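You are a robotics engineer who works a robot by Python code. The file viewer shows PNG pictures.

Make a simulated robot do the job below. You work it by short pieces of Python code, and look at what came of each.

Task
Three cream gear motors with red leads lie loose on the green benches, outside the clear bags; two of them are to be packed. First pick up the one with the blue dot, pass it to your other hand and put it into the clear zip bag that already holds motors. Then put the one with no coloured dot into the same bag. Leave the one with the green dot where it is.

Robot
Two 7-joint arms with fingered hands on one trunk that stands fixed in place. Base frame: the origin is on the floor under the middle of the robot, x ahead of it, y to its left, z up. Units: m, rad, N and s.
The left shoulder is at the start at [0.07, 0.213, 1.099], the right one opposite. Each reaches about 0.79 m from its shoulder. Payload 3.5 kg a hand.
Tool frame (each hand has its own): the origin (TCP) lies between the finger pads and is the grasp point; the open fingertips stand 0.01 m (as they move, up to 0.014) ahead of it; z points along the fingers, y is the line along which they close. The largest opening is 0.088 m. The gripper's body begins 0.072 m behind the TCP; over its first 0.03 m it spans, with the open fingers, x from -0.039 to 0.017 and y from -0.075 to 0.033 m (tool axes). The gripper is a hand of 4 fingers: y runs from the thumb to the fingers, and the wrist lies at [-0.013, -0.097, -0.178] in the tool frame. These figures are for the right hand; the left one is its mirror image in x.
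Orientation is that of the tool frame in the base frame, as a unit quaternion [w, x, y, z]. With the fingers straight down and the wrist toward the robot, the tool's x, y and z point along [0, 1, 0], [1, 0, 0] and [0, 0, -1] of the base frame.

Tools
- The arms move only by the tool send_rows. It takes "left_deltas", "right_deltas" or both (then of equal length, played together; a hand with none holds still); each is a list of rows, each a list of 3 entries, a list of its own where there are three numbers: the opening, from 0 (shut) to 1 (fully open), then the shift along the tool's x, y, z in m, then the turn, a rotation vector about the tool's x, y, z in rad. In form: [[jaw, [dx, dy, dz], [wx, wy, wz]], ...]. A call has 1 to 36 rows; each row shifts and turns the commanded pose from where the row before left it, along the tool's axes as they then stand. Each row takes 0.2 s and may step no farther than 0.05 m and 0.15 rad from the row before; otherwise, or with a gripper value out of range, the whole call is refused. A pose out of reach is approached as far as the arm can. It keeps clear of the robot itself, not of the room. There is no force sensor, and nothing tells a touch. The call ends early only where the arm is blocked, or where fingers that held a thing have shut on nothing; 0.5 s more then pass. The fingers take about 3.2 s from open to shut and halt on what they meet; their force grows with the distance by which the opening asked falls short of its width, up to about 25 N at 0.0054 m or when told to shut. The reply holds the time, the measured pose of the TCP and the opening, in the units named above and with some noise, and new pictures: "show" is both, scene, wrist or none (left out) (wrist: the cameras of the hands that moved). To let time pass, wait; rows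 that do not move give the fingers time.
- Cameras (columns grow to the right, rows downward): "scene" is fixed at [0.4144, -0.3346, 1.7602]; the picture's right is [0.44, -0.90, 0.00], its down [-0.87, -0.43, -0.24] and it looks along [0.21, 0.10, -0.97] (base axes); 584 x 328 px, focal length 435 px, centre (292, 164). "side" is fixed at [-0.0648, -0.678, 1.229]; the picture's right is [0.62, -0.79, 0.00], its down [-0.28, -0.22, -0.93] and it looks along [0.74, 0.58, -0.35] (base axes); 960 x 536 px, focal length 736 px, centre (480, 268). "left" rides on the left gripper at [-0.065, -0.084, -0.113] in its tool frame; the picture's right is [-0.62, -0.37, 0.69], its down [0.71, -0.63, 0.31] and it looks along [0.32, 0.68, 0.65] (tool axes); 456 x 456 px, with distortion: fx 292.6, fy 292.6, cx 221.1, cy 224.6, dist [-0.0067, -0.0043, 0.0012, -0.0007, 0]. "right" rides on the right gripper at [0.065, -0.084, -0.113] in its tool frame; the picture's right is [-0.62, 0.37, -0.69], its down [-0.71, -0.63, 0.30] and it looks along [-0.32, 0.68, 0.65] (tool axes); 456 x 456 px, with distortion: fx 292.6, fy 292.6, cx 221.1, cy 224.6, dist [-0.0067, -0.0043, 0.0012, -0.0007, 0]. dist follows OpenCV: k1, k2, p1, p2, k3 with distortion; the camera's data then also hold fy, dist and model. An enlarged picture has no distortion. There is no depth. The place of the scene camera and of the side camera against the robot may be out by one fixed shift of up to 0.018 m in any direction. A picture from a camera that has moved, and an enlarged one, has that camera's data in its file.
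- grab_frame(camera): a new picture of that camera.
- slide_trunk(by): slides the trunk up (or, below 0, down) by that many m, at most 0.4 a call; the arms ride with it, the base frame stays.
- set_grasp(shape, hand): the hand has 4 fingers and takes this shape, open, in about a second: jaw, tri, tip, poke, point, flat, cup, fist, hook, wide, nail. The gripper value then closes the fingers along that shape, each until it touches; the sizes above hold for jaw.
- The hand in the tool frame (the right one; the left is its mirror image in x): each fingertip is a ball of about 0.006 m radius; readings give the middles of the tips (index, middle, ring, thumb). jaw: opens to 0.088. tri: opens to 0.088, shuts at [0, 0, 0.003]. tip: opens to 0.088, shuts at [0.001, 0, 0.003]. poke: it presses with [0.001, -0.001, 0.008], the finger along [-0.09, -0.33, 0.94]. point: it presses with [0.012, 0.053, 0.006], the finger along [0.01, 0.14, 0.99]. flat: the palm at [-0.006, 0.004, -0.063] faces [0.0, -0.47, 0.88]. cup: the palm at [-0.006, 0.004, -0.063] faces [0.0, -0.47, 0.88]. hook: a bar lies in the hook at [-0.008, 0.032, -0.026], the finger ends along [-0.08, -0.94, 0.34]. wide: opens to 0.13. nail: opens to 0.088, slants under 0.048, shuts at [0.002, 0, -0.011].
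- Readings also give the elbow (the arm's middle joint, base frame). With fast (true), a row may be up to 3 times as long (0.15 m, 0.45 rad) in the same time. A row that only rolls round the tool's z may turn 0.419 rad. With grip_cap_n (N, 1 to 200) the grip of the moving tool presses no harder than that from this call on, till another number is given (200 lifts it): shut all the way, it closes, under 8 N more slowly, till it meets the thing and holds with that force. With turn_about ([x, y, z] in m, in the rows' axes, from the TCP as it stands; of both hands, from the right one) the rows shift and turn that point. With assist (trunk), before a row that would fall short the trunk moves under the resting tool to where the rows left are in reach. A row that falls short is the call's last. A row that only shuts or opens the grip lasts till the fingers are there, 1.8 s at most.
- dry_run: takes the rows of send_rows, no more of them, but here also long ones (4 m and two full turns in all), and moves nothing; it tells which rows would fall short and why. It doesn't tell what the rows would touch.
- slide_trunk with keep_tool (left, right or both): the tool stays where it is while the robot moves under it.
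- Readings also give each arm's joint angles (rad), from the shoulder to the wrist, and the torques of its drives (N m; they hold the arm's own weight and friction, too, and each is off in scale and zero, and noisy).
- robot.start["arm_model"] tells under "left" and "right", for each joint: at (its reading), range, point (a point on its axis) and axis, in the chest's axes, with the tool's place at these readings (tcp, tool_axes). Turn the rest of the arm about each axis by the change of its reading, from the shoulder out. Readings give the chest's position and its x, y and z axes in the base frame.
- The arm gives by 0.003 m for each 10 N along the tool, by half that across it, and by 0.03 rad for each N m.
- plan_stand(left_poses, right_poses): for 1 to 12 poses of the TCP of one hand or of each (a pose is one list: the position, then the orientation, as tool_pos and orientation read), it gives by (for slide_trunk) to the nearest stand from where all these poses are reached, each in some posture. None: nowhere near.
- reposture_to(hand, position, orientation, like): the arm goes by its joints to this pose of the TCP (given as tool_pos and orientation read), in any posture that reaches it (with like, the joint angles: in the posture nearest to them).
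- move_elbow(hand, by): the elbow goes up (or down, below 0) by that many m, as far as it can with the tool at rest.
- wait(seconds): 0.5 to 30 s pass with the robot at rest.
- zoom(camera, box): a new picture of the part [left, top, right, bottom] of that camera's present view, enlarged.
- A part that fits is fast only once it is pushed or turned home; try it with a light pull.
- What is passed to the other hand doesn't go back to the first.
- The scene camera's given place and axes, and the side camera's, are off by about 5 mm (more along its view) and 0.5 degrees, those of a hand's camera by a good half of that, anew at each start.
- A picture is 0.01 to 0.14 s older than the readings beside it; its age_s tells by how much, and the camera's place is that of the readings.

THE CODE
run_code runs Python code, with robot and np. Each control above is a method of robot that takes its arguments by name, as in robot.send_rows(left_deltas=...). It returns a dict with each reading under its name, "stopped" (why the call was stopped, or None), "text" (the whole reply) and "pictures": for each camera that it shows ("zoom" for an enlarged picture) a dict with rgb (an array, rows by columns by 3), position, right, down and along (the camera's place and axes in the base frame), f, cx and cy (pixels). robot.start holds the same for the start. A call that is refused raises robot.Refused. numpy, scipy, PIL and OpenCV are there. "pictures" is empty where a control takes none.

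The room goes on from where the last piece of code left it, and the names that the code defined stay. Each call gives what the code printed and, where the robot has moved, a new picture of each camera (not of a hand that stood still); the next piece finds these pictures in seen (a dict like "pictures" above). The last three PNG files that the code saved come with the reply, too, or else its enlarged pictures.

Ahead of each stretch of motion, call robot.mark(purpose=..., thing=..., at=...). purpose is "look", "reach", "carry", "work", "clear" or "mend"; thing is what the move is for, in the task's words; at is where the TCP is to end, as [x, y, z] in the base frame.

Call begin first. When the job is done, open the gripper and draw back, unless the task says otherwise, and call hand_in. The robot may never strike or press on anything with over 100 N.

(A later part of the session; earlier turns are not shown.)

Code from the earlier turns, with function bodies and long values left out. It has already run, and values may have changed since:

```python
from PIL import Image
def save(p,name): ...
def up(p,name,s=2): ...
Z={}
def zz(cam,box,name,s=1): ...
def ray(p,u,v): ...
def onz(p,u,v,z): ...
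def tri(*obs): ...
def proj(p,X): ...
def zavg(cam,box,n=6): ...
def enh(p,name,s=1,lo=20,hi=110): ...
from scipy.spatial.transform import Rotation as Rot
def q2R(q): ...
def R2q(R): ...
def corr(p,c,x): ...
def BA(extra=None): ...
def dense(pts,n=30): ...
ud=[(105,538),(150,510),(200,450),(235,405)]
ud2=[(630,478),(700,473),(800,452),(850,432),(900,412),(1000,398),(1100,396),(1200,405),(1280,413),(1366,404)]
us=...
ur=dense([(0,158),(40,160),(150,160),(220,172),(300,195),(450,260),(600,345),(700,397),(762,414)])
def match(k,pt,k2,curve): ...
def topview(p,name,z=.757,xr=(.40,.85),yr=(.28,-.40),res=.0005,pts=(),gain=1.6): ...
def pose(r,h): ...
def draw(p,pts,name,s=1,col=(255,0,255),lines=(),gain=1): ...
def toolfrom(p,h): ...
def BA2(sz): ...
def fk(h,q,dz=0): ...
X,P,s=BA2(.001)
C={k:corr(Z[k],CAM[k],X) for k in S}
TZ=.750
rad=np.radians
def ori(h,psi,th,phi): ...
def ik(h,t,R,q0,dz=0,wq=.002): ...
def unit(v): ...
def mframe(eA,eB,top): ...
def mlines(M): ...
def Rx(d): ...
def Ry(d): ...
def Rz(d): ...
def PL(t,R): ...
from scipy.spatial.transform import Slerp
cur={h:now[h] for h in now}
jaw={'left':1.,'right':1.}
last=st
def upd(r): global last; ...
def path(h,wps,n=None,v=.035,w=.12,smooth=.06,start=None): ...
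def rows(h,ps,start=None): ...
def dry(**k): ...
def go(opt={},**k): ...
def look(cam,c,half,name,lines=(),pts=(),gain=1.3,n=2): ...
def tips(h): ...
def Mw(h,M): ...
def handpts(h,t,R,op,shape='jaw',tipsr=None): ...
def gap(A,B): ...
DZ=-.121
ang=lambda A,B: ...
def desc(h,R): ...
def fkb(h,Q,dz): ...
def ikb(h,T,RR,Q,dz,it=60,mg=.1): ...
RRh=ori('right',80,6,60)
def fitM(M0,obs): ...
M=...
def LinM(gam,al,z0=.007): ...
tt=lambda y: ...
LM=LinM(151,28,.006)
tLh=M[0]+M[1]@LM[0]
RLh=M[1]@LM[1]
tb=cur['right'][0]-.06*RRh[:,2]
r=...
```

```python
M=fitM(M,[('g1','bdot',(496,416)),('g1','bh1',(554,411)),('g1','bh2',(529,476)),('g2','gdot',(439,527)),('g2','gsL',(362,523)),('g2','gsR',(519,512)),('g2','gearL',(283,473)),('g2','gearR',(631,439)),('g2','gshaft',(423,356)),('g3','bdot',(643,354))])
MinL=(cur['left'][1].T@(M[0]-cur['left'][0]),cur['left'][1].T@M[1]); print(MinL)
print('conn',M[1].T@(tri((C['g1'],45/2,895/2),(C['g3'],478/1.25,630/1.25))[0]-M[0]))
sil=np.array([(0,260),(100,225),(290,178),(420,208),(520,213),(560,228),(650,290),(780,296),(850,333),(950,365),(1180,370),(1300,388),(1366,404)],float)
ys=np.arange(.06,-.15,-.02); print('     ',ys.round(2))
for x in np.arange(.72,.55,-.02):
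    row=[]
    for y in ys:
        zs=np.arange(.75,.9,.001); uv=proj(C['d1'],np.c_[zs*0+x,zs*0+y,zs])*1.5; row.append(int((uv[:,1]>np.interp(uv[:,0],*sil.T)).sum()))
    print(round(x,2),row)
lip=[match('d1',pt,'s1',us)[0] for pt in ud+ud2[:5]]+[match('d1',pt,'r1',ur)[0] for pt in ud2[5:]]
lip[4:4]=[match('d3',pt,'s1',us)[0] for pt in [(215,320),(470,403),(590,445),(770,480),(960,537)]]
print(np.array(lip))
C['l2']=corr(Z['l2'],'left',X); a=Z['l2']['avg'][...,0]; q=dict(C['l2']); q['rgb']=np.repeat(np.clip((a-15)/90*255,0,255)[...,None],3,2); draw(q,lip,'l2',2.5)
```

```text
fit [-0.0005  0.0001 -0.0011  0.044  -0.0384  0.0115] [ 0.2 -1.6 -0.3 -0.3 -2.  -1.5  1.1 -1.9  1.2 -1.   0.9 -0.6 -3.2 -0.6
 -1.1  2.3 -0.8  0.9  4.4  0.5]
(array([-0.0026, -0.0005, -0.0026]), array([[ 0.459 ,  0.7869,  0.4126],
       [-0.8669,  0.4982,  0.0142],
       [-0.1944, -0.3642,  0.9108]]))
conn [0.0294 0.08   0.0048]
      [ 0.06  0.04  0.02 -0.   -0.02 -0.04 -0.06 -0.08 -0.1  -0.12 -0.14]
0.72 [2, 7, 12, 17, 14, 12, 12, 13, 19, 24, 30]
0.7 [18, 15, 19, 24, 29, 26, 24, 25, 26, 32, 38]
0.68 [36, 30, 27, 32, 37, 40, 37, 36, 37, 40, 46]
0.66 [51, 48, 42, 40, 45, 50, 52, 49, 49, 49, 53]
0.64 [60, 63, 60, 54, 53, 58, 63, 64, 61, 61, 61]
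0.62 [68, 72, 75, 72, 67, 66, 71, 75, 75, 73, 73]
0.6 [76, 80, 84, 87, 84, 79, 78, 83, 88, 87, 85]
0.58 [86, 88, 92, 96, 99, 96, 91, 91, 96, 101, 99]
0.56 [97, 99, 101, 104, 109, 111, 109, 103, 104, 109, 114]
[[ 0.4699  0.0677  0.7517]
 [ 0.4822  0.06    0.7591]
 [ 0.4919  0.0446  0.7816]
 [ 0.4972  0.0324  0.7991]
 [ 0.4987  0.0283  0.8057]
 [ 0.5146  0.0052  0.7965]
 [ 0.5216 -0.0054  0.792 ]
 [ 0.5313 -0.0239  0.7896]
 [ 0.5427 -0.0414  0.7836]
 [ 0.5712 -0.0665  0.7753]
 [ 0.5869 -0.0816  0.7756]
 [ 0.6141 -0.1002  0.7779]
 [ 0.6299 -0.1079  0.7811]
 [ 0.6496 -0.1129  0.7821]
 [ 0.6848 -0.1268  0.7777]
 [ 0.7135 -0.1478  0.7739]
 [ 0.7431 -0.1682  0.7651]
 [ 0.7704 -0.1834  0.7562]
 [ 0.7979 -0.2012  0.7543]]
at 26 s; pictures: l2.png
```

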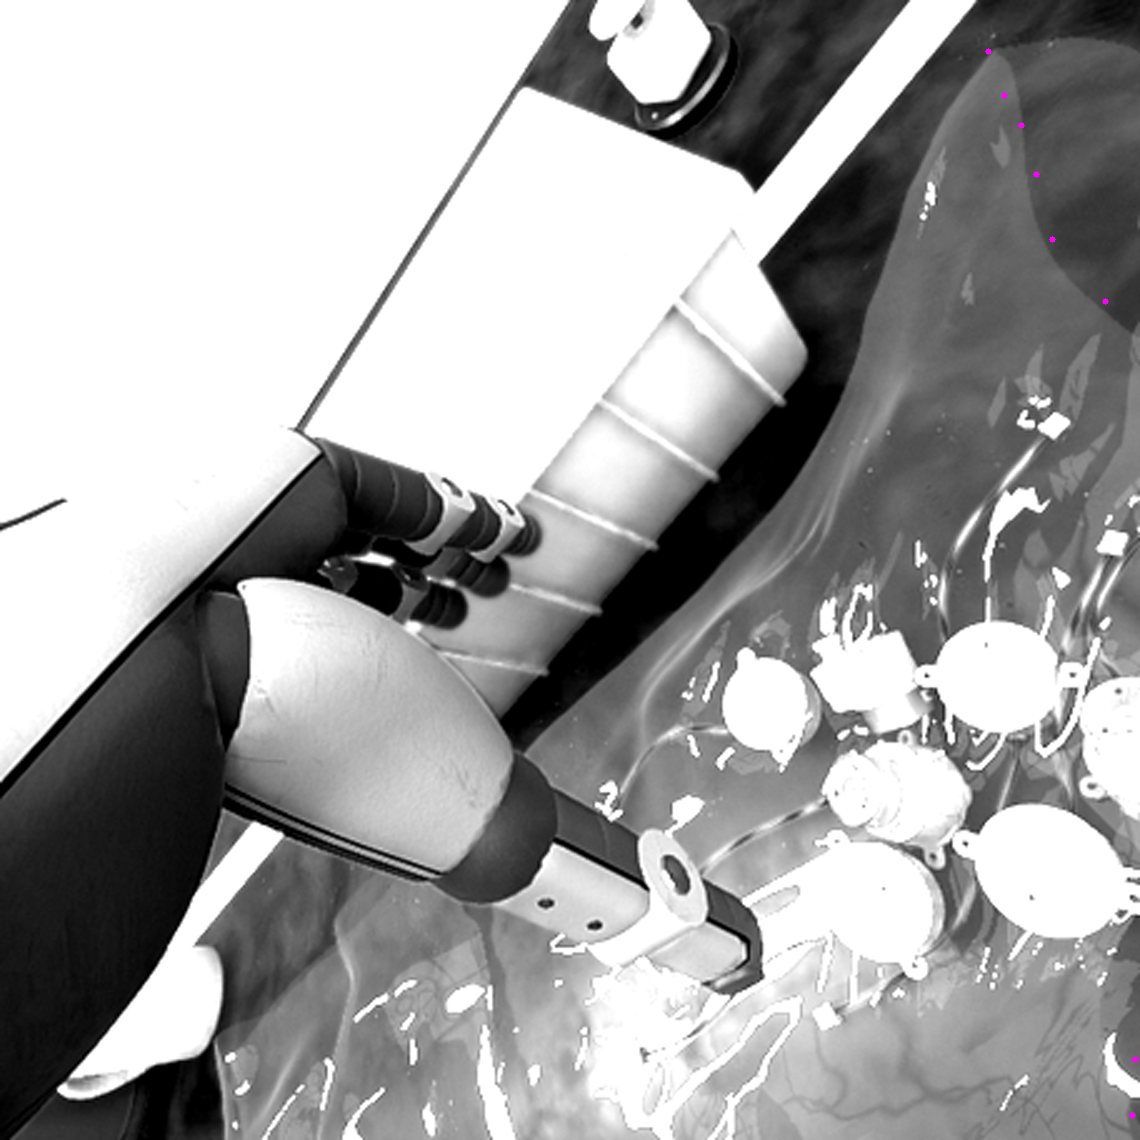

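```python
OB=np.array([[.555,.077,.77,.022],[.536,.030,.77,.022],[.584,-.001,.77,.022],[.543,-.014,.768,.022],[.577,.05,.768,.022],[.617,.026,.77,.024],[.63,.066,.77,.022]])
def hp(h,a,shape='tri'): return handpts(h,a[0],a[1],max(.027,a[2]*.088),shape)
def report(pl,pr=None,h='left'):
    HL=[hp(h,a) for a in pl]; print(' low',np.round([(a[:,2]-a[:,3]).min()-TZ for a in HL],3)); print(' obst',np.round([gap(a,OB) for a in HL],3))
    if pr:
        HR=[hp('right',a,'jaw') for a in pr]; print(' hands',np.round([gap(a,b) for a,b in zip(HL,HR)],3)); print(' lowR',np.round([(a[:,2]-a[:,3]).min()-TZ for a in HR],3))
for psi0,psi1 in [(-20,10),(-12,15),(-5,20)]:
    R0=ori('left',psi0,42,12); R1=ori('left',psi1,42,12)
    low=min(l[:,2].min() for l in mlines((R0@MinL[0],R0@MinL[1]))); hi=max(l[:,2].max() for l in mlines((R0@MinL[0],R0@MinL[1])))
    t0=np.array([.628,-.155,TZ-low+.006]); t1=np.array([.645,-.025,TZ-low+.005])
    pl=path('left',[(t0+[-.005,-.005,.04],Slerp([0,1],Rot.from_matrix([cur['left'][1],R0]))(.93).as_matrix(),.22),(t0,R0,.22)],v=.025)
    pr=path('right',[([.665,-.385,.86],ori('right',55,45,25),.65)],n=len(pl))
    pi=path('left',[(t1,R1,.22)],start=pl[-1],v=.02)
    print(psi0,low,hi,dry(left=pl+pi,right=pr+pr[-1:]*len(pi)))
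    report(pl+pi,pr+pr[-1:]*len(pi))
```

```text
-20 -0.028194593889076122 0.015173134070277386 every row is in reach
left fingertips at the last pose, as now bent (base frame): [[0.652, -0.008, 0.791], [0.641, -0.005, 0.779], [0.589, -0.035, 0.806], [0.647, -0.045, 0.78]]
right fingertips at the last pose, as now bent (base frame): [[0.695, -0.389, 0.872], [0.695, -0.4, 0.863], [0.694, -0.413, 0.856], [0.636, -0.375, 0.849]]
 low [0.133 0.129 0.125 0.122 0.119 0.116 0.11  0.104 0.098 0.09  0.082 0.074
 0.065 0.052 0.033 0.023 0.023 0.022 0.022 0.022 0.022 0.022 0.022 0.022]
 obst [ 0.122  0.124  0.124  0.119  0.115  0.111  0.107  0.104  0.102  0.099
  0.098  0.096  0.094  0.088  0.08   0.076  0.069  0.057  0.046  0.036
  0.025  0.017  0.005 -0.001]
 hands [0.057 0.069 0.077 0.084 0.091 0.099 0.107 0.115 0.124 0.133 0.143 0.149
 0.131 0.118 0.114 0.116 0.121 0.134 0.147 0.161 0.174 0.178 0.184 0.187]
 lowR [0.099 0.101 0.104 0.107 0.11  0.114 0.118 0.122 0.127 0.121 0.116 0.11
 0.105 0.099 0.094 0.091 0.091 0.091 0.091 0.091 0.091 0.091 0.091 0.091]
-12 -0.02819459388907613 0.015173134070277388 left hand would fall short: row 15, 16, 17 (row 15: joint 2 at its end (1 is at the shoulder); short by 0.007 m and 0.052 rad; the last pose is in reach with the trunk moved by -0.05 m; with assist the robot looks for a place from which the rows are in reach)
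left fingertips at the last pose, as now bent (base frame): [[0.65, -0.007, 0.791], [0.639, -0.006, 0.779], [0.591, -0.039, 0.806], [0.649, -0.044, 0.78]]
right fingertips at the last pose, as now bent (base frame): [[0.695, -0.39, 0.872], [0.695, -0.4, 0.863], [0.694, -0.413, 0.856], [0.636, -0.376, 0.849]]
 low [0.133 0.13  0.126 0.123 0.121 0.118 0.113 0.107 0.101 0.095 0.087 0.08
 0.073 0.064 0.051 0.033 0.023 0.023 0.022 0.022 0.022 0.022 0.022 0.022
 0.022]
 obst [ 0.123  0.125  0.126  0.121  0.117  0.113  0.11   0.108  0.105  0.103
  0.102  0.101  0.099  0.098  0.093  0.085  0.081  0.075  0.063  0.051
  0.037  0.025  0.017  0.006 -0.001]
 hands [0.057 0.068 0.076 0.082 0.089 0.096 0.103 0.11  0.118 0.127 0.135 0.144
 0.137 0.12  0.108 0.104 0.106 0.113 0.126 0.141 0.151 0.157 0.164 0.172
 0.176]
 lowR [0.099 0.101 0.104 0.106 0.109 0.113 0.117 0.12  0.125 0.125 0.119 0.114
 0.109 0.104 0.099 0.094 0.091 0.091 0.091 0.091 0.091 0.091 0.091 0.091
 0.091]
-5 -0.028194593889076122 0.015173134070277386 left hand would fall short: row 14, 15, 16, 17 (row 14: joint 2 at its end (1 is at the shoulder); short by 0.01 m and 0.105 rad; no clear posture reaches the last pose from here; it does with the tool turned by [-0.367, -0.017, -0.384] rad about the base axes; with assist the robot looks for a place from which the rows are in reach)
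left fingertips at the last pose, as now bent (base frame): [[0.648, -0.007, 0.791], [0.637, -0.006, 0.779], [0.592, -0.044, 0.806], [0.65, -0.044, 0.78]]
right fingertips at the last pose, as now bent (base frame): [[0.695, -0.39, 0.872], [0.695, -0.4, 0.863], [0.694, -0.413, 0.856], [0.636, -0.376, 0.849]]
 low [0.133 0.13  0.127 0.124 0.122 0.118 0.113 0.107 0.101 0.095 0.087 0.08
 0.073 0.064 0.052 0.033 0.023 0.023 0.022 0.022 0.022 0.022 0.022 0.022
 0.022]
 obst [ 0.123  0.126  0.127  0.122  0.118  0.115  0.112  0.11   0.108  0.106
  0.105  0.104  0.104  0.102  0.098  0.091  0.087  0.081  0.067  0.052
  0.038  0.026  0.016  0.007 -0.   ]
 hands [0.057 0.068 0.076 0.082 0.088 0.095 0.102 0.11  0.118 0.126 0.135 0.143
 0.131 0.114 0.102 0.098 0.1   0.107 0.123 0.129 0.135 0.143 0.151 0.161
 0.166]
 lowR [0.099 0.101 0.104 0.106 0.109 0.113 0.117 0.12  0.125 0.125 0.119 0.114
 0.109 0.104 0.099 0.094 0.091 0.091 0.091 0.091 0.091 0.091 0.091 0.091
 0.091]
at 26 s; pictures: scene, side
```

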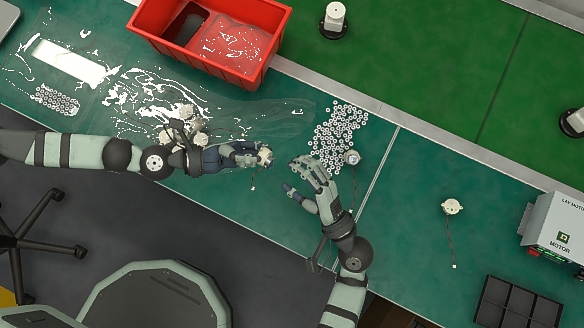

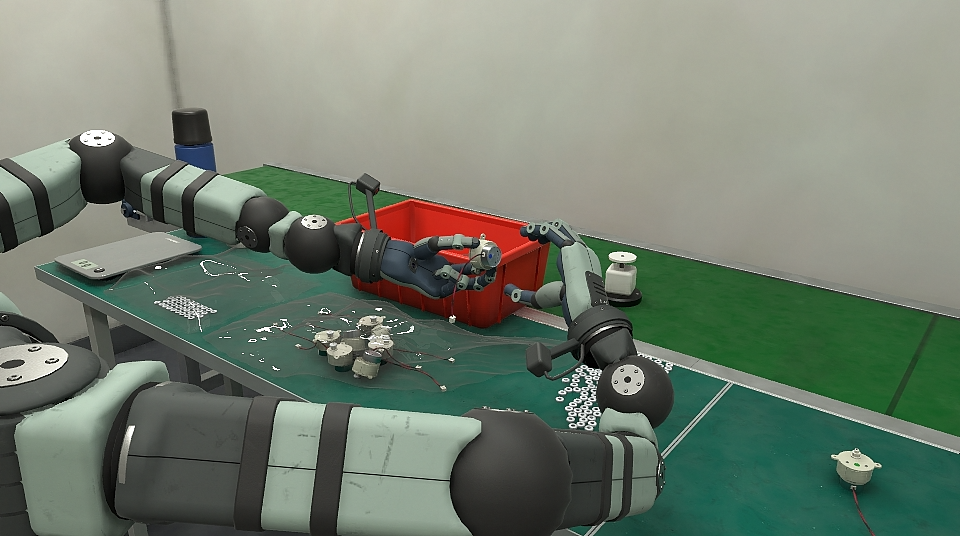

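```python
R0=ori('left',-19,40,12); t0=np.array([.628,-.155,.785])
pl=path('left',[(t0+[-.005,-.005,.04],Slerp([0,1],Rot.from_matrix([cur['left'][1],R0]))(.93).as_matrix(),.22),(t0,R0,.22)],v=.02)
pr=path('right',[([.665,-.385,.86],ori('right',55,45,25),.65)],n=len(pl))
d=dry(left=pl,right=pr); print(d)
if d.startswith('every'):
    robot.mark(purpose='carry',thing='gear motor with the blue dot, to the mouth of the clear zip bag',at=t0.tolist())
    r=go(left=pl,right=pr)
    M=Mw('left',MinL)
    look('left',[.65,-.11,.775],.1,'g1',mlines(M),lip,gain=1.8); look('side',[.62,-.11,.775],.075,'g2',mlines(M),lip,gain=1.8); look('scene',[.62,-.11,.775],.09,'g3',mlines(M),lip)
```

```text
every row is in reach
left fingertips at the last pose, as now bent (base frame): [[0.643, -0.143, 0.794], [0.635, -0.136, 0.782], [0.575, -0.137, 0.806], [0.621, -0.173, 0.782]]
right fingertips at the last pose, as now bent (base frame): [[0.695, -0.39, 0.872], [0.695, -0.4, 0.863], [0.694, -0.413, 0.856], [0.636, -0.376, 0.849]]
stopped: None clock 31.9 chest [0.0028, -0.0032, 0.978]
left 17 rows; pos [ 0.6281 -0.1539  0.7874] err [0.0001 0.0011 0.0024] rot [-0.0024 -0.0043  0.0062] open 0.0255 
 q [1.253, -0.387, 1.761, 0.831, 0.302, 1.571, -0.316] tau [14.82, -3.57, 4.24, 2.38, -0.67, 0.21, 0.04] 
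 tips [[-0.0071, 0.0175, 0.0038], [0.0073, 0.0197, 0.0028], [0.0214, -0.0034, -0.056], [0.0004, -0.0194, 0.002]] elbow [0.3238, 0.0758, 0.9036]
right 17 rows; pos [ 0.6651 -0.3856  0.8613] err [ 0.0001 -0.0006  0.0013] rot [ 0.0025 -0.0023  0.0041] open 0.0574 
 q [2.131, 1.042, 0.585, 1.304, -0.082, -0.253, -0.485] tau [13.01, -6.54, 6.27, -2.1, -1.5, 0.12, 0.12] 
 tips [[0.0048, 0.0342, 0.0026], [-0.0093, 0.0338, 0.002], [-0.0229, 0.0349, 0.0], [0.0001, -0.0356, 0.0035]] elbow [0.2221, -0.4599, 1.0441]
at 32 s; pictures: scene, right, left, side, g1.png, g2.png, g3.png
```

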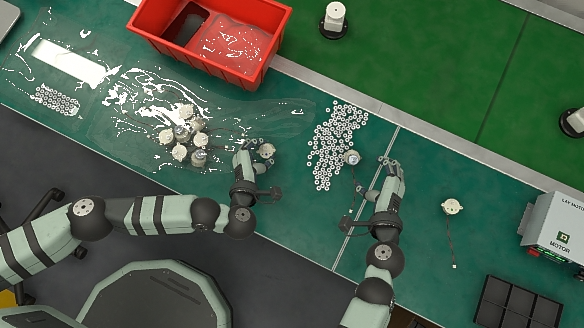

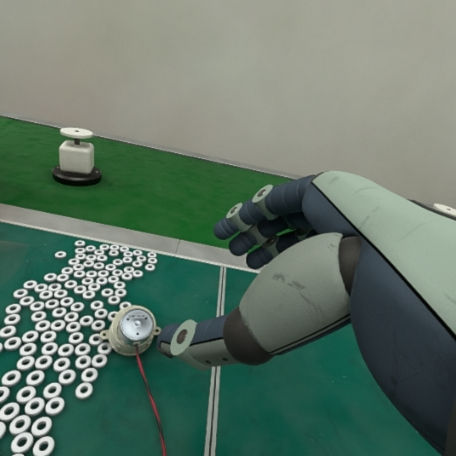

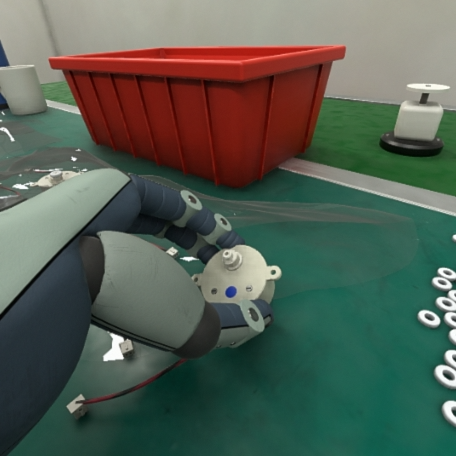

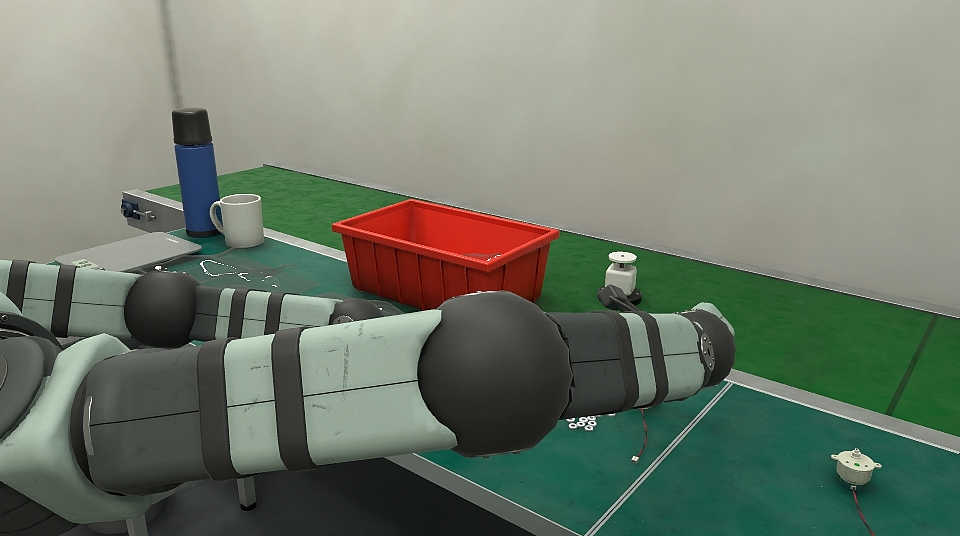

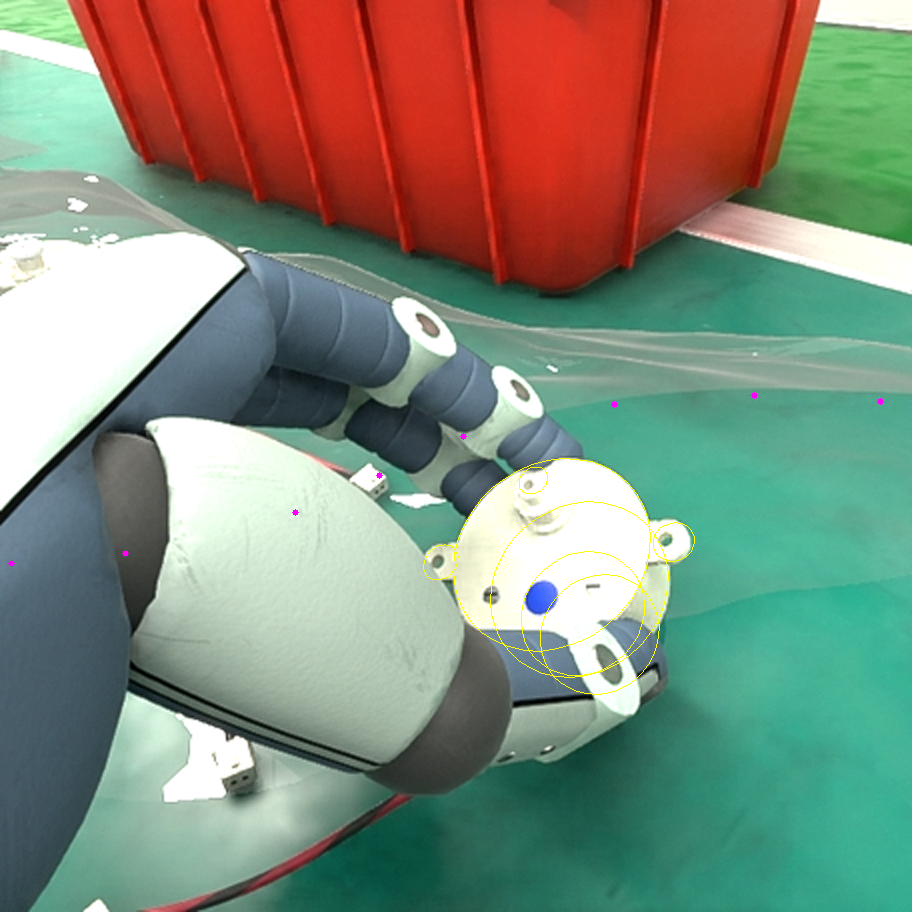

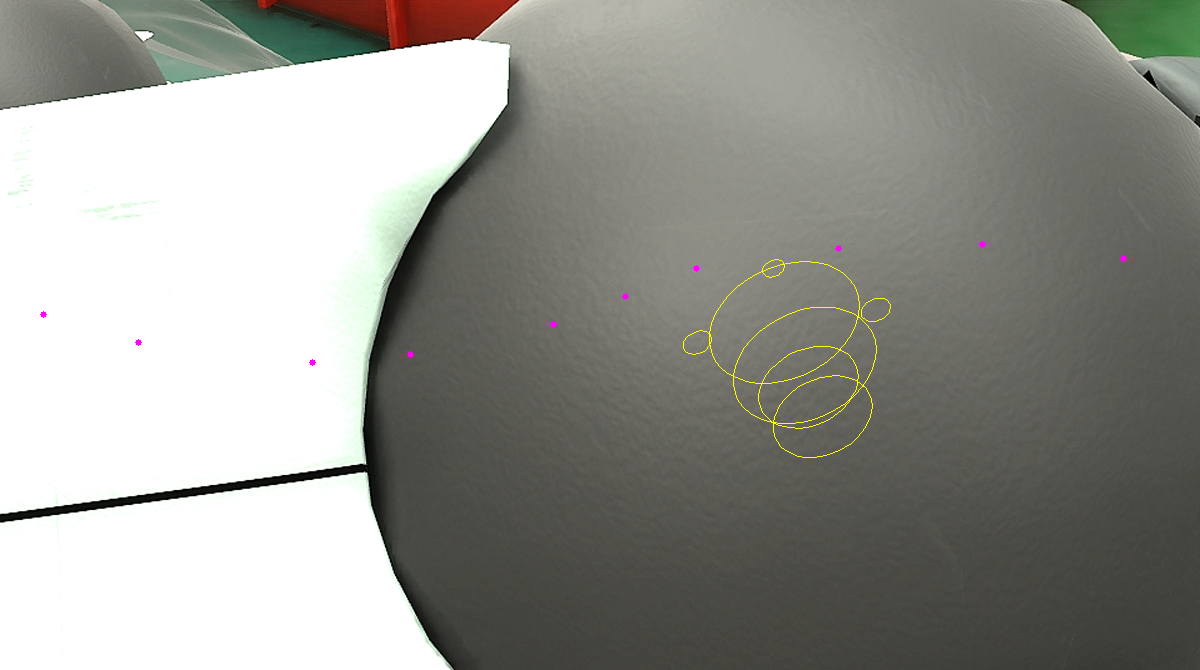

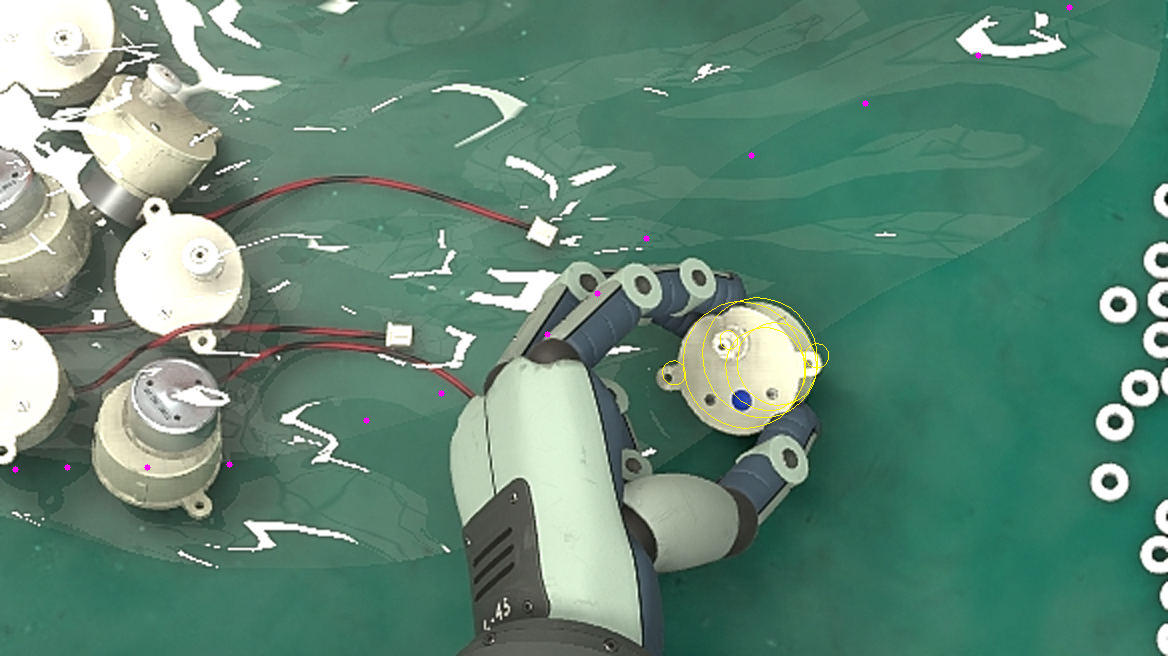

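```python
BOX=[150,80,330,181]
ref=zavg('scene',BOX,3)
def bagdiff(name='bd'):
    p=zavg('scene',BOX,3); d=np.abs(p['avg']-ref['avg']).max(2); Image.fromarray(np.clip(d*8,0,255).astype(np.uint8)).resize((1168,656)).save(name+'.png'); return p
robot.mark(purpose='carry',thing='gear motor with the blue dot, into the clear zip bag',at=[.648,-.03,.78])
r=go(left=path('left',[([.634,-.128,.783],ori('left',-13,40,12),.22)],n=5))
M=Mw('left',MinL)
look('left',[.65,-.11,.775],.07,'g1',mlines(M),lip,gain=1.4); look('scene',[.62,-.11,.775],.07,'g3',(),lip); bagdiff()
```

```text
stopped: None clock 33.4 chest [0.0028, -0.0033, 0.978]
left 5 rows; pos [ 0.6356 -0.1292  0.7814] err [ 0.0016 -0.0012 -0.0016] rot [ 0.0008  0.0031 -0.0017] open 0.0249 
 q [1.246, -0.384, 1.778, 0.792, 0.286, 1.62, -0.305] tau [15.1, -4.06, 3.81, 2.29, -0.65, 0.24, 0.03] 
 tips [[-0.0071, 0.0175, 0.0038], [0.0075, 0.0189, 0.0032], [0.0214, -0.0034, -0.056], [0.0004, -0.0194, 0.002]] elbow [0.3193, 0.0747, 0.8987]
at 34 s; pictures: scene, left, side, g1.png, g3.png, bd.png
```

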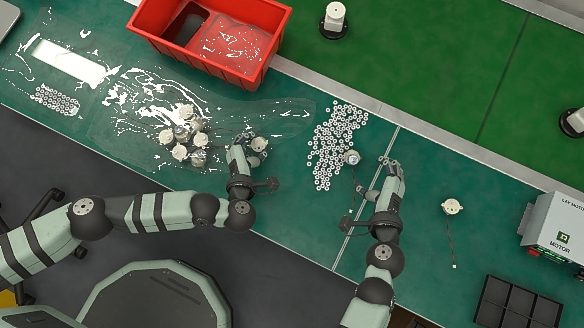

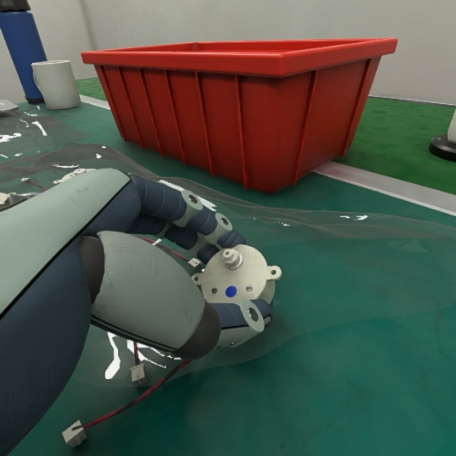

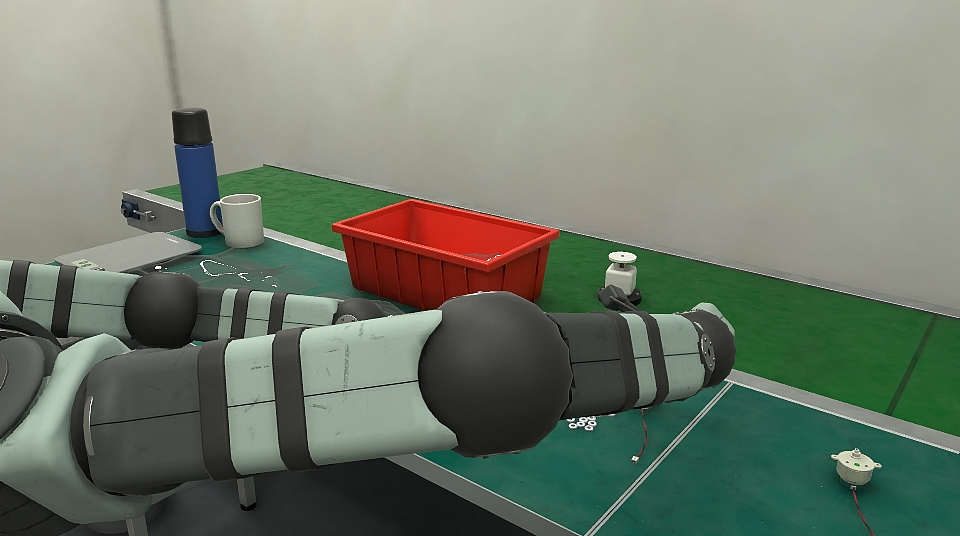

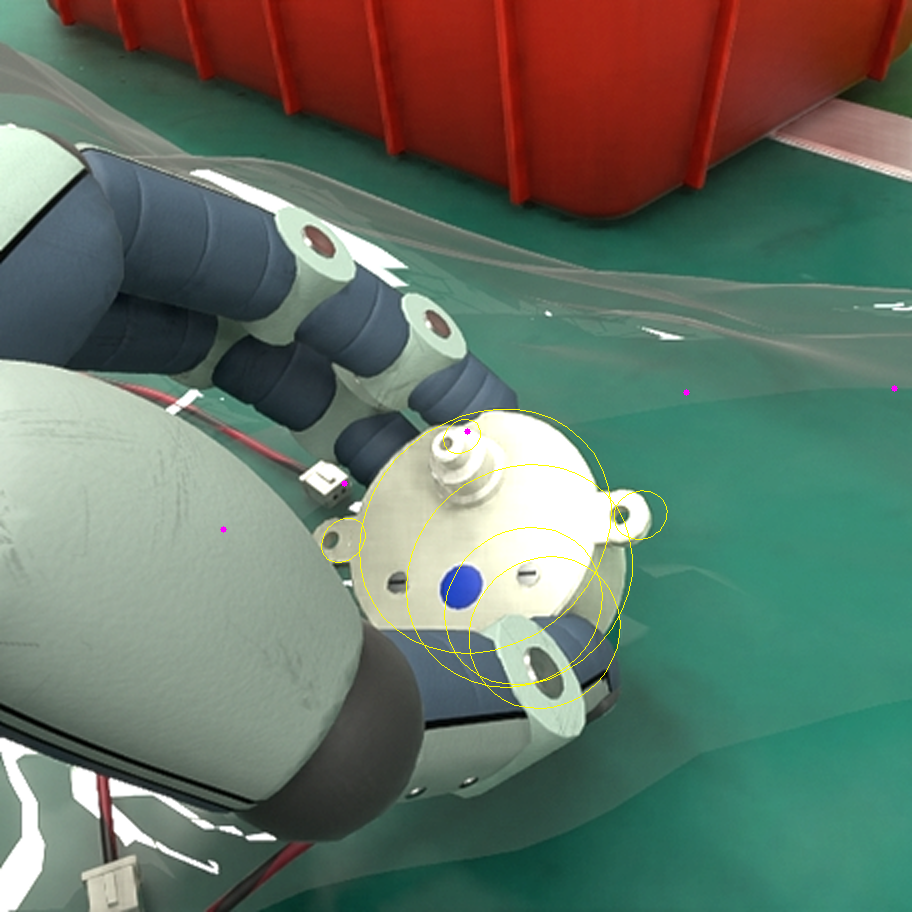

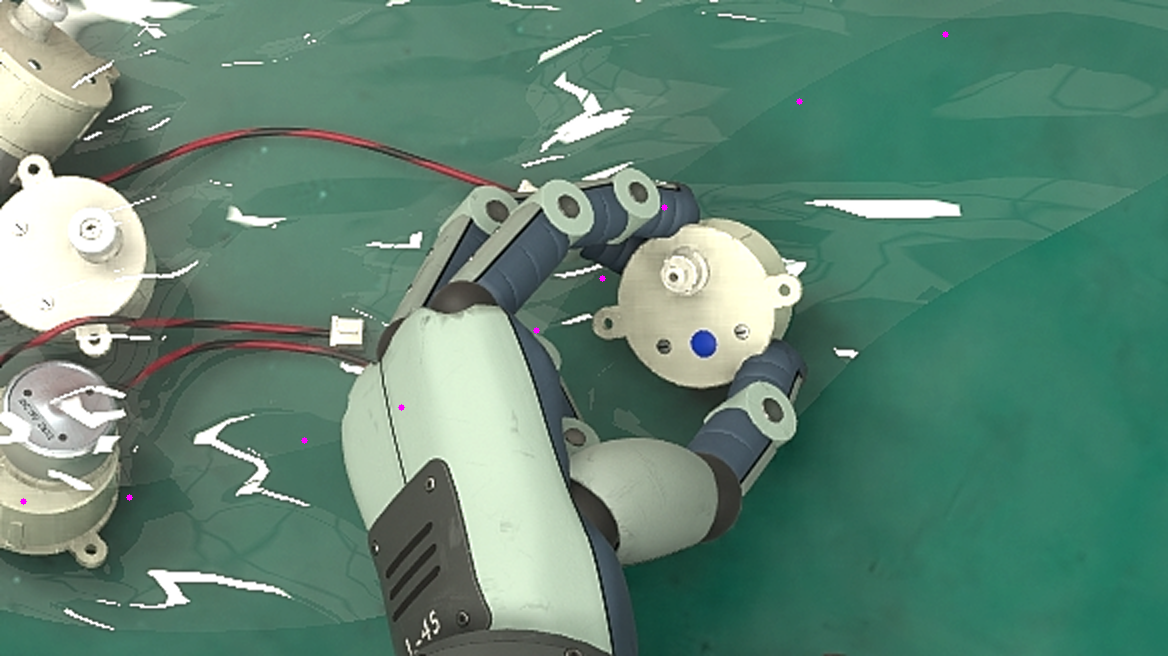

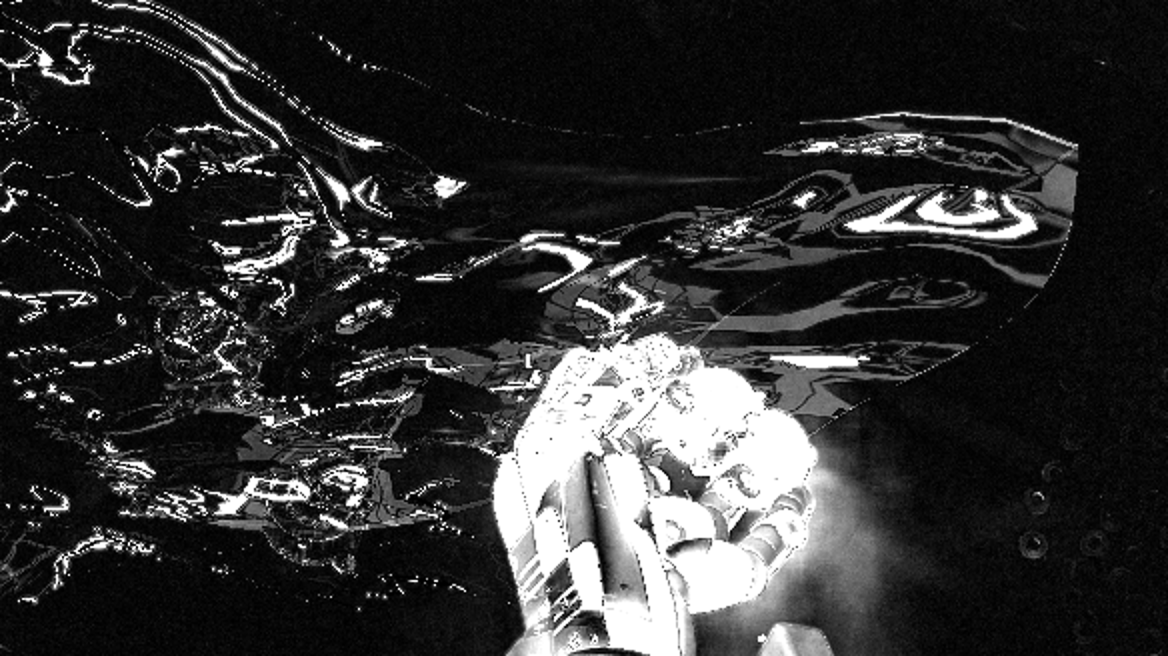

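```python
qL=np.array(last['left_joint angles']); qR=np.array(last['right_joint angles'])
def armpts(h,q):
    PP=fkb(h,q[None],DZ)[2][0]; L=[]
    for a,b,r1,r2 in [(PP[3],PP[4],.045,.038),(PP[4],PP[5],.047,.045)]:
        for s in np.linspace(0,1,5): L.append(np.r_[a*(1-s)+b*s,r1+(r2-r1)*s])
    return np.array(L)
def body(h,t,R,op,q): return np.r_[handpts(h,np.array(t),R,op,'tri'),armpts(h,q)]
LW=[([.61,-.14,.783],(-25,40,5)),([.622,-.09,.783],(-8,40,5)),([.642,-.04,.781],(10,40,5))]
ql,e=ikb('left',np.array([w[0] for w in LW]),np.array([ori('left',*w[1]) for w in LW]),qL,DZ,mg=.02); print(ql.round(2),e)
BL=[np.r_[body('left',w[0],ori('left',*w[1]),.027,q),[np.r_[w[0],.025]]] for w,q in zip(LW,ql)]
cand=[(p,psi,th,phi) for p in [(.672,-.104),(.692,-.113),(.708,-.124)] for psi in range(50,125,10) for th in (35,45,55) for phi in (45,60,75,90)]
T=np.array([[*c[0],.777] for c in cand]); RR=np.array([ori('right',*c[1:]) for c in cand])
qa,e1=ikb('right',T,RR,qR,DZ,mg=.08); T2=T+[0,.012,.08]; qb,e2=ikb('right',T2,RR,qa,DZ,mg=.08)
res=[]
for k in np.where(e1+e2<.002)[0]:
    A=body('right',T[k],RR[k],.025,qa[k]); A2=body('right',T2[k],RR[k],0,qb[k]); Am=A.copy(); Am[:,:3]=(A[:,:3]+A2[:,:3])/2
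    res.append((round(min(gap(a,BL[0]) for a in (A,Am,A2)),3),round(min(gap(A2,b) for b in BL[1:]),3),round((A[-30:,2]-A[-30:,3]).min()-TZ,3),cand[k],qa[k].round(1)))
for x in sorted(res,key=lambda x:-x[0])[:40]: print(*x)
```

```text
[[ 1.18 -0.26  1.84  1.08  0.34  1.63 -0.3 ]
 [ 1.19 -0.31  1.87  0.92  0.27  1.79 -0.24]
 [ 1.23 -0.38  1.87  0.64  0.02  1.83 -0.33]] [0.     0.     0.0065]
0.031 0.019 -0.006 ((0.708, -0.124), 60, 35, 90) [ 1.2  0.3  1.6  0.3 -0.5 -1.1 -1.5]
0.027 0.002 0.055 ((0.708, -0.124), 80, 55, 60) [ 1.4  0.3  1.   0.3 -0.4 -1.  -0.9]
0.026 0.007 0.058 ((0.708, -0.124), 80, 55, 45) [ 1.6  0.4  0.8  0.8 -0.4 -0.6 -0.7]
0.025 0.015 0.005 ((0.708, -0.124), 70, 35, 75) [ 1.2  0.3  1.7  0.2 -0.  -1.2 -1.7]
0.022 -0.006 0.039 ((0.708, -0.124), 80, 45, 45) [ 1.5  0.4  0.9  0.6 -0.6 -0.6 -0.6]
0.022 0.001 0.035 ((0.708, -0.124), 80, 45, 60) [ 1.3  0.3  1.5  0.2 -0.  -1.1 -1.3]
0.02 -0.002 0.039 ((0.692, -0.113), 90, 45, 45) [ 1.4  0.3  1.1  0.3 -0.5 -1.  -0.7]
0.02 0.005 0.058 ((0.692, -0.113), 90, 55, 45) [ 1.5  0.4  0.8  0.6 -0.5 -0.8 -0.7]
0.02 0.005 0.02 ((0.708, -0.124), 60, 45, 90) [ 1.3  0.3  1.2  0.3 -0.7 -0.9 -1.1]
0.019 0.014 0.028 ((0.692, -0.113), 70, 45, 90) [ 1.3  0.2  1.5  0.2 -0.1 -1.2 -1.7]
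0.019 -0.012 0.055 ((0.708, -0.124), 70, 55, 60) [ 1.6  0.4  0.7  0.8 -0.5 -0.5 -0.8]
0.019 -0.007 0.054 ((0.708, -0.124), 70, 55, 75) [ 1.4  0.3  1.   0.4 -0.6 -0.9 -1. ]
0.018 -0.002 0.018 ((0.692, -0.113), 90, 35, 45) [ 1.3  0.3  1.6  0.2 -0.  -1.2 -1.2]
0.018 -0.001 0.029 ((0.708, -0.124), 70, 45, 75) [ 1.3  0.3  1.3  0.3 -0.5 -1.  -1.1]
0.017 0.001 0.054 ((0.692, -0.113), 70, 55, 90) [ 1.4  0.3  1.2  0.2 -0.4 -1.2 -1.4]
0.017 0.004 0.058 ((0.692, -0.113), 80, 55, 45) [ 1.7  0.5  0.7  0.9 -0.4 -0.5 -0.7]
0.017 -0.01 0.006 ((0.708, -0.124), 80, 35, 45) [ 1.3  0.3  1.2  0.4 -0.7 -0.8 -0.6]
0.015 0.002 -0.023 ((0.692, -0.113), 60, 35, 90) [ 1.2  0.3  1.2  0.3 -0.9 -0.8 -1.1]
0.015 -0.009 0.054 ((0.708, -0.124), 60, 55, 90) [ 1.5  0.4  0.9  0.5 -0.6 -0.8 -1. ]
0.014 0.001 -0.016 ((0.692, -0.113), 70, 35, 75) [ 1.2  0.3  1.4  0.3 -0.7 -1.  -1. ]
0.014 0.001 0.054 ((0.692, -0.113), 80, 55, 75) [ 1.4  0.2  1.3  0.2 -0.  -1.2 -1.5]
0.014 0.009 0.058 ((0.708, -0.124), 70, 55, 45) [ 1.7  0.5  0.7  1.  -0.3 -0.3 -0.7]
0.014 0.017 0.058 ((0.708, -0.124), 90, 55, 45) [ 1.4  0.2  1.2  0.2 -0.1 -1.1 -1.1]
0.013 0.006 0.058 ((0.672, -0.104), 100, 55, 45) [ 1.4  0.3  1.   0.4 -0.4 -1.1 -0.8]
0.013 -0.013 0.055 ((0.692, -0.113), 80, 55, 60) [ 1.5  0.4  0.8  0.6 -0.6 -0.7 -0.8]
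0.013 -0.007 -0.015 ((0.708, -0.124), 60, 35, 75) [ 1.3  0.4  1.   0.5 -0.9 -0.5 -0.8]
0.012 0.002 0.039 ((0.672, -0.104), 100, 45, 45) [ 1.4  0.2  1.4  0.2 -0.  -1.3 -1.2]
0.012 -0.025 0.035 ((0.708, -0.124), 70, 45, 60) [ 1.5  0.4  0.8  0.7 -0.7 -0.5 -0.7]
0.011 -0.027 0.054 ((0.708, -0.124), 60, 55, 75) [ 1.6  0.4  0.7  0.9 -0.5 -0.4 -0.9]
0.011 -0.01 0.039 ((0.708, -0.124), 70, 45, 45) [ 1.6  0.5  0.8  1.  -0.5 -0.2 -0.6]
0.01 -0.015 0.039 ((0.692, -0.113), 80, 45, 45) [ 1.6  0.5  0.8  0.9 -0.6 -0.5 -0.6]
0.01 -0.015 -0.009 ((0.708, -0.124), 70, 35, 60) [ 1.3  0.4  1.1  0.4 -0.8 -0.6 -0.7]
0.009 -0.009 0.055 ((0.672, -0.104), 90, 55, 60) [ 1.4  0.3  1.   0.4 -0.5 -1.  -0.9]
0.009 -0.006 -0.0 ((0.692, -0.113), 80, 35, 60) [ 1.2  0.3  1.5  0.3 -0.5 -1.1 -1. ]
0.009 -0.011 0.028 ((0.708, -0.124), 50, 45, 90) [ 1.5  0.5  0.7  0.8 -0.8 -0.3 -1.1]
0.008 -0.013 0.055 ((0.692, -0.113), 70, 55, 60) [ 1.7  0.5  0.7  1.  -0.5 -0.4 -0.8]
0.008 -0.033 0.054 ((0.708, -0.124), 50, 55, 90) [ 1.7  0.4  0.6  0.9 -0.6 -0.4 -1.1]
0.008 -0.023 0.034 ((0.708, -0.124), 60, 45, 75) [ 1.5  0.5  0.8  0.8 -0.7 -0.4 -0.9]
0.008 -0.029 0.018 ((0.708, -0.124), 70, 35, 45) [ 1.5  0.5  0.9  0.9 -0.7 -0.3 -0.6]
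0.007 -0.005 0.024 ((0.692, -0.113), 60, 45, 90) [ 1.4  0.4  0.9  0.6 -0.8 -0.6 -1. ]
at 34 s; pictures: none, as the robot has not moved
```

```python
LW=[([.60,-.135,.783],(-25,40,12)),([.62,-.09,.783],(-8,40,12)),([.642,-.04,.781],(8,40,12))]
ql,e=ikb('left',np.array([w[0] for w in LW]),np.array([ori('left',*w[1]) for w in LW]),qL,DZ,mg=.02); print(ql.round(2),e)
BL=[np.r_[body('left',w[0],ori('left',*w[1]),.027,q),[np.r_[w[0],.025]]] for w,q in zip(LW,ql)]
cand=[(p,psi,th,phi) for p in [(.672,-.104),(.692,-.113)] for psi in range(20,95,15) for th in (25,35) for phi in (-110,-90,-70)]
T=np.array([[*c[0],.779] for c in cand]); RR=np.array([ori('right',*c[1:]) for c in cand])
qa,e1=ikb('right',T,RR,qR,DZ,mg=.08); T2=T+[0,.012,.08]; qb,e2=ikb('right',T2,RR,qa,DZ,mg=.08)
res=[]
for k in np.where(e1+e2<.002)[0]:
    A=body('right',T[k],RR[k],.022,qa[k]); A2=body('right',T2[k],RR[k],0,qb[k]); Am=A.copy(); Am[:,:3]=(A[:,:3]+A2[:,:3])/2
    res.append((round(min(gap(a,BL[0]) for a in (A,Am,A2)),3),round(min(gap(A2,b) for b in BL[1:]),3),round((A[:,2]-A[:,3]).min()-TZ,3),cand[k],qa[k].round(1),round(ang(RR[k],cur['right'][1]))))
for x in sorted(res,key=lambda x:-x[0])[:45]: print(*x)
```

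```text
[[ 1.19 -0.2   1.77  1.2   0.38  1.65 -0.31]
 [ 1.2  -0.27  1.82  0.99  0.31  1.78 -0.27]
 [ 1.24 -0.37  1.85  0.66  0.22  1.81 -0.25]] [0. 0. 0.]
0.028 0.022 0.003 ((0.692, -0.113), 80, 35, -70) [ 1.8  0.1  0.8  0.6  0.8 -0.8  0.8] 81
0.026 0.019 -0.001 ((0.692, -0.113), 80, 25, -70) [ 1.8  0.3  0.9  0.7  0.6 -0.7  0.8] 85
0.02 0.006 0.003 ((0.692, -0.113), 65, 35, -70) [ 1.8  0.2  1.   0.8  0.9 -0.5  1. ] 90
0.017 -0.002 -0.001 ((0.692, -0.113), 65, 25, -70) [ 1.8  0.4  1.   1.   0.7 -0.4  1.1] 91
0.014 0.009 0.004 ((0.692, -0.113), 65, 35, -90) [ 1.7 -0.   0.6  0.3  0.8 -1.1  1.4] 109
0.011 0.005 -0.0 ((0.692, -0.113), 65, 25, -90) [ 1.7  0.2  1.   0.6  0.8 -0.8  1.2] 111
0.008 0.002 0.003 ((0.672, -0.104), 80, 35, -70) [ 1.9  0.2  0.9  0.9  0.8 -0.6  0.8] 81
0.007 -0.001 -0.001 ((0.672, -0.104), 80, 25, -70) [ 1.8  0.4  1.   1.   0.6 -0.6  0.9] 85
0.007 0.004 0.004 ((0.672, -0.104), 80, 35, -90) [ 1.7 -0.   0.5  0.3  0.7 -1.2  1.1] 101
0.007 0.024 -0.0 ((0.692, -0.113), 80, 25, -90) [ 1.6  0.1  0.5  0.2  0.2 -1.3  1.5] 103
0.005 0.003 -0.0 ((0.672, -0.104), 80, 25, -90) [ 1.7  0.1  0.8  0.5  0.7 -1.1  1. ] 103
0.004 0.008 0.004 ((0.692, -0.113), 65, 25, -110) [ 1.6  0.1  0.6  0.2  0.1 -1.4  2.1] 130
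0.003 0.007 0.007 ((0.692, -0.113), 50, 35, -110) [ 1.7 -0.   0.5  0.3  0.6 -1.3  2. ] 139
0.002 -0.003 0.003 ((0.692, -0.113), 50, 35, -70) [ 1.8  0.2  1.1  0.9  1.  -0.3  1.3] 99
-0.0 0.008 0.007 ((0.692, -0.113), 35, 35, -110) [ 1.7  0.   0.9  0.4  1.  -1.   1.9] 149
-0.001 0.002 0.004 ((0.692, -0.113), 50, 35, -90) [ 1.8  0.   0.9  0.5  1.  -0.8  1.4] 119
-0.002 -0.021 -0.001 ((0.672, -0.104), 65, 25, -70) [ 1.8  0.4  1.   1.2  0.7 -0.3  1.2] 91
-0.002 -0.012 0.003 ((0.672, -0.104), 65, 35, -70) [ 1.9  0.3  1.   1.   0.9 -0.4  1.1] 90
-0.003 -0.005 0.007 ((0.672, -0.104), 65, 35, -110) [ 1.7 -0.   0.5  0.2  0.5 -1.4  1.8] 129
-0.003 -0.014 -0.001 ((0.692, -0.113), 50, 25, -70) [ 1.8  0.4  1.1  1.2  0.8 -0.2  1.4] 100
-0.004 0.007 0.007 ((0.692, -0.113), 20, 35, -110) [ 1.7  0.1  1.2  0.6  1.1 -0.5  2.1] 159
-0.005 -0.008 0.004 ((0.672, -0.104), 65, 35, -90) [ 1.8  0.1  0.9  0.6  1.  -0.9  1.2] 109
-0.006 -0.001 0.004 ((0.692, -0.113), 50, 25, -110) [ 1.7  0.2  1.   0.5  0.9 -0.9  1.6] 139
-0.007 -0.007 -0.0 ((0.692, -0.113), 50, 25, -90) [ 1.8  0.3  1.1  0.9  0.9 -0.5  1.5] 119
-0.008 0.007 0.004 ((0.692, -0.113), 20, 35, -90) [ 1.8  0.1  1.2  0.6  1.2 -0.3  1.9] 140
-0.008 0.006 0.004 ((0.692, -0.113), 35, 35, -90) [ 1.8  0.1  1.1  0.6  1.1 -0.5  1.6] 129
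-0.009 -0.004 0.007 ((0.672, -0.104), 50, 35, -110) [ 1.7  0.   0.8  0.4  1.  -1.1  1.7] 139
-0.009 -0.015 -0.0 ((0.672, -0.104), 65, 25, -90) [ 1.8  0.3  1.   0.9  0.8 -0.7  1.3] 111
-0.01 -0.01 0.004 ((0.672, -0.104), 65, 25, -110) [ 1.7  0.1  0.8  0.4  0.8 -1.2  1.5] 130
-0.011 -0.001 0.004 ((0.692, -0.113), 35, 25, -110) [ 1.7  0.3  1.3  0.9  0.9 -0.5  1.9] 148
-0.012 -0.006 0.007 ((0.672, -0.104), 35, 35, -110) [ 1.8  0.2  1.2  0.7  1.1 -0.6  1.9] 149
-0.012 0.008 0.003 ((0.692, -0.113), 20, 35, -70) [ 1.8  0.1  1.2  0.8  1.2 -0.1  1.7] 120
-0.012 0.002 0.003 ((0.692, -0.113), 35, 35, -70) [ 1.8  0.2  1.1  0.9  1.1 -0.2  1.5] 109
-0.013 -0.004 0.004 ((0.692, -0.113), 20, 25, -110) [ 1.7  0.4  1.3  1.   0.9 -0.2  2.2] 157
-0.014 -0.002 -0.0 ((0.692, -0.113), 20, 25, -90) [ 1.7  0.3  1.3  1.1  1.  -0.   2. ] 138
-0.015 -0.005 0.004 ((0.672, -0.104), 35, 35, -90) [ 1.8  0.2  1.2  0.9  1.1 -0.4  1.8] 129
-0.016 0.001 0.007 ((0.672, -0.104), 20, 35, -110) [ 1.8  0.2  1.3  0.9  1.1 -0.4  2.2] 159
-0.016 -0.006 0.004 ((0.672, -0.104), 50, 35, -90) [ 1.8  0.2  1.1  0.8  1.1 -0.6  1.5] 119
-0.016 -0.012 0.003 ((0.672, -0.104), 50, 35, -70) [ 1.9  0.3  1.1  1.1  1.  -0.2  1.4] 99
-0.017 0.0 0.004 ((0.672, -0.104), 20, 35, -90) [ 1.8  0.2  1.3  0.9  1.2 -0.2  2. ] 140
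-0.018 -0.0 -0.001 ((0.692, -0.113), 20, 25, -70) [1.8 0.3 1.3 1.1 1.1 0.2 1.9] 119
-0.018 -0.004 -0.0 ((0.692, -0.113), 35, 25, -90) [ 1.8  0.3  1.2  1.   0.9 -0.2  1.8] 128
-0.018 -0.006 -0.001 ((0.692, -0.113), 35, 25, -70) [1.8 0.3 1.2 1.2 0.9 0.  1.6] 109
-0.02 0.0 0.003 ((0.672, -0.104), 20, 35, -70) [ 1.8  0.1  1.2  1.   1.2 -0.   1.8] 120
-0.02 -0.011 0.004 ((0.672, -0.104), 50, 25, -110) [ 1.7  0.3  1.2  0.8  0.9 -0.7  1.7] 139
at 34 s; pictures: none, as the robot has not moved
```

```python
RW=ori('left',-35,40,12); tW=np.array([.575,-.15,.79])
RP=ori('right',75,35,-80); nin=np.array([np.cos(rad(62)),np.sin(rad(62)),0]); tP=np.array([.688,-.108,.780]); tP0=tP-.045*nin+[0,0,.004]
pr=path('right',[(tP0+[-.005,-.06,.04],Slerp([0,1],Rot.from_matrix([cur['right'][1],RP]))(.85).as_matrix(),.3),(tP0,RP,.27)],v=.025)
pl=path('left',[(tW,RW,.22)],n=8); pl+=pl[-1:]*(len(pr)-8)
ex=[(tP,RP,.27),(tP+[.005,0,.085],RP,0)]
print(len(pr),dry(left=pl+pl[-1:]*2,right=pr+ex))
def sim(h,ps,q):
    out=[]
    for a in ps:
        q=ikb(h,a[0][None],a[1][None],q,DZ,it=15,mg=.02)[0][0]; out.append(np.r_[hp(h,a,last[h+'_shape']),armpts(h,q)])
    return out,q
BLs,q1=sim('left',pl+pl[-1:]*2,qL); BRs,q2=sim('right',pr+ex,qR)
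print(np.round([gap(a,b) for a,b in zip(BLs,BRs)],3),np.round([(a[:,2]-a[:,3]).min()-TZ for a in BRs],3),np.round([gap(a,np.array([[.705,-.34,.77,.025]])) for a in BRs],3),np.round([(a[:,2]-a[:,3]).min()-TZ for a in BLs],3),q1,q2,sep='\n')
```

```text
16 every row is in reach
left fingertips at the last pose, as now bent (base frame): [[0.59, -0.142, 0.797], [0.585, -0.133, 0.786], [0.528, -0.117, 0.81], [0.562, -0.165, 0.786]]
right fingertips at the last pose, as now bent (base frame): [[0.7, -0.128, 0.836], [0.686, -0.125, 0.834], [0.672, -0.126, 0.833], [0.694, -0.086, 0.891]]
[0.128 0.118 0.114 0.115 0.122 0.121 0.119 0.115 0.109 0.104 0.094 0.084
 0.074 0.06  0.052 0.051 0.042 0.076]
[0.092 0.09  0.084 0.077 0.072 0.067 0.062 0.058 0.055 0.052 0.049 0.046
 0.038 0.026 0.013 0.006 0.002 0.087]
[0.075 0.062 0.05  0.04  0.034 0.032 0.032 0.035 0.042 0.049 0.056 0.067
 0.079 0.086 0.095 0.102 0.132 0.167]
[0.02  0.022 0.023 0.024 0.025 0.027 0.028 0.028 0.028 0.028 0.028 0.028
 0.028 0.028 0.028 0.028 0.028 0.028]
[ 1.1707 -0.1199  1.7826  1.3882  0.4329  1.5981 -0.3393]
[ 1.8782 -0.0285  0.4979  0.3661  0.6969 -1.2369  1.1498]
at 34 s; pictures: scene, side
```

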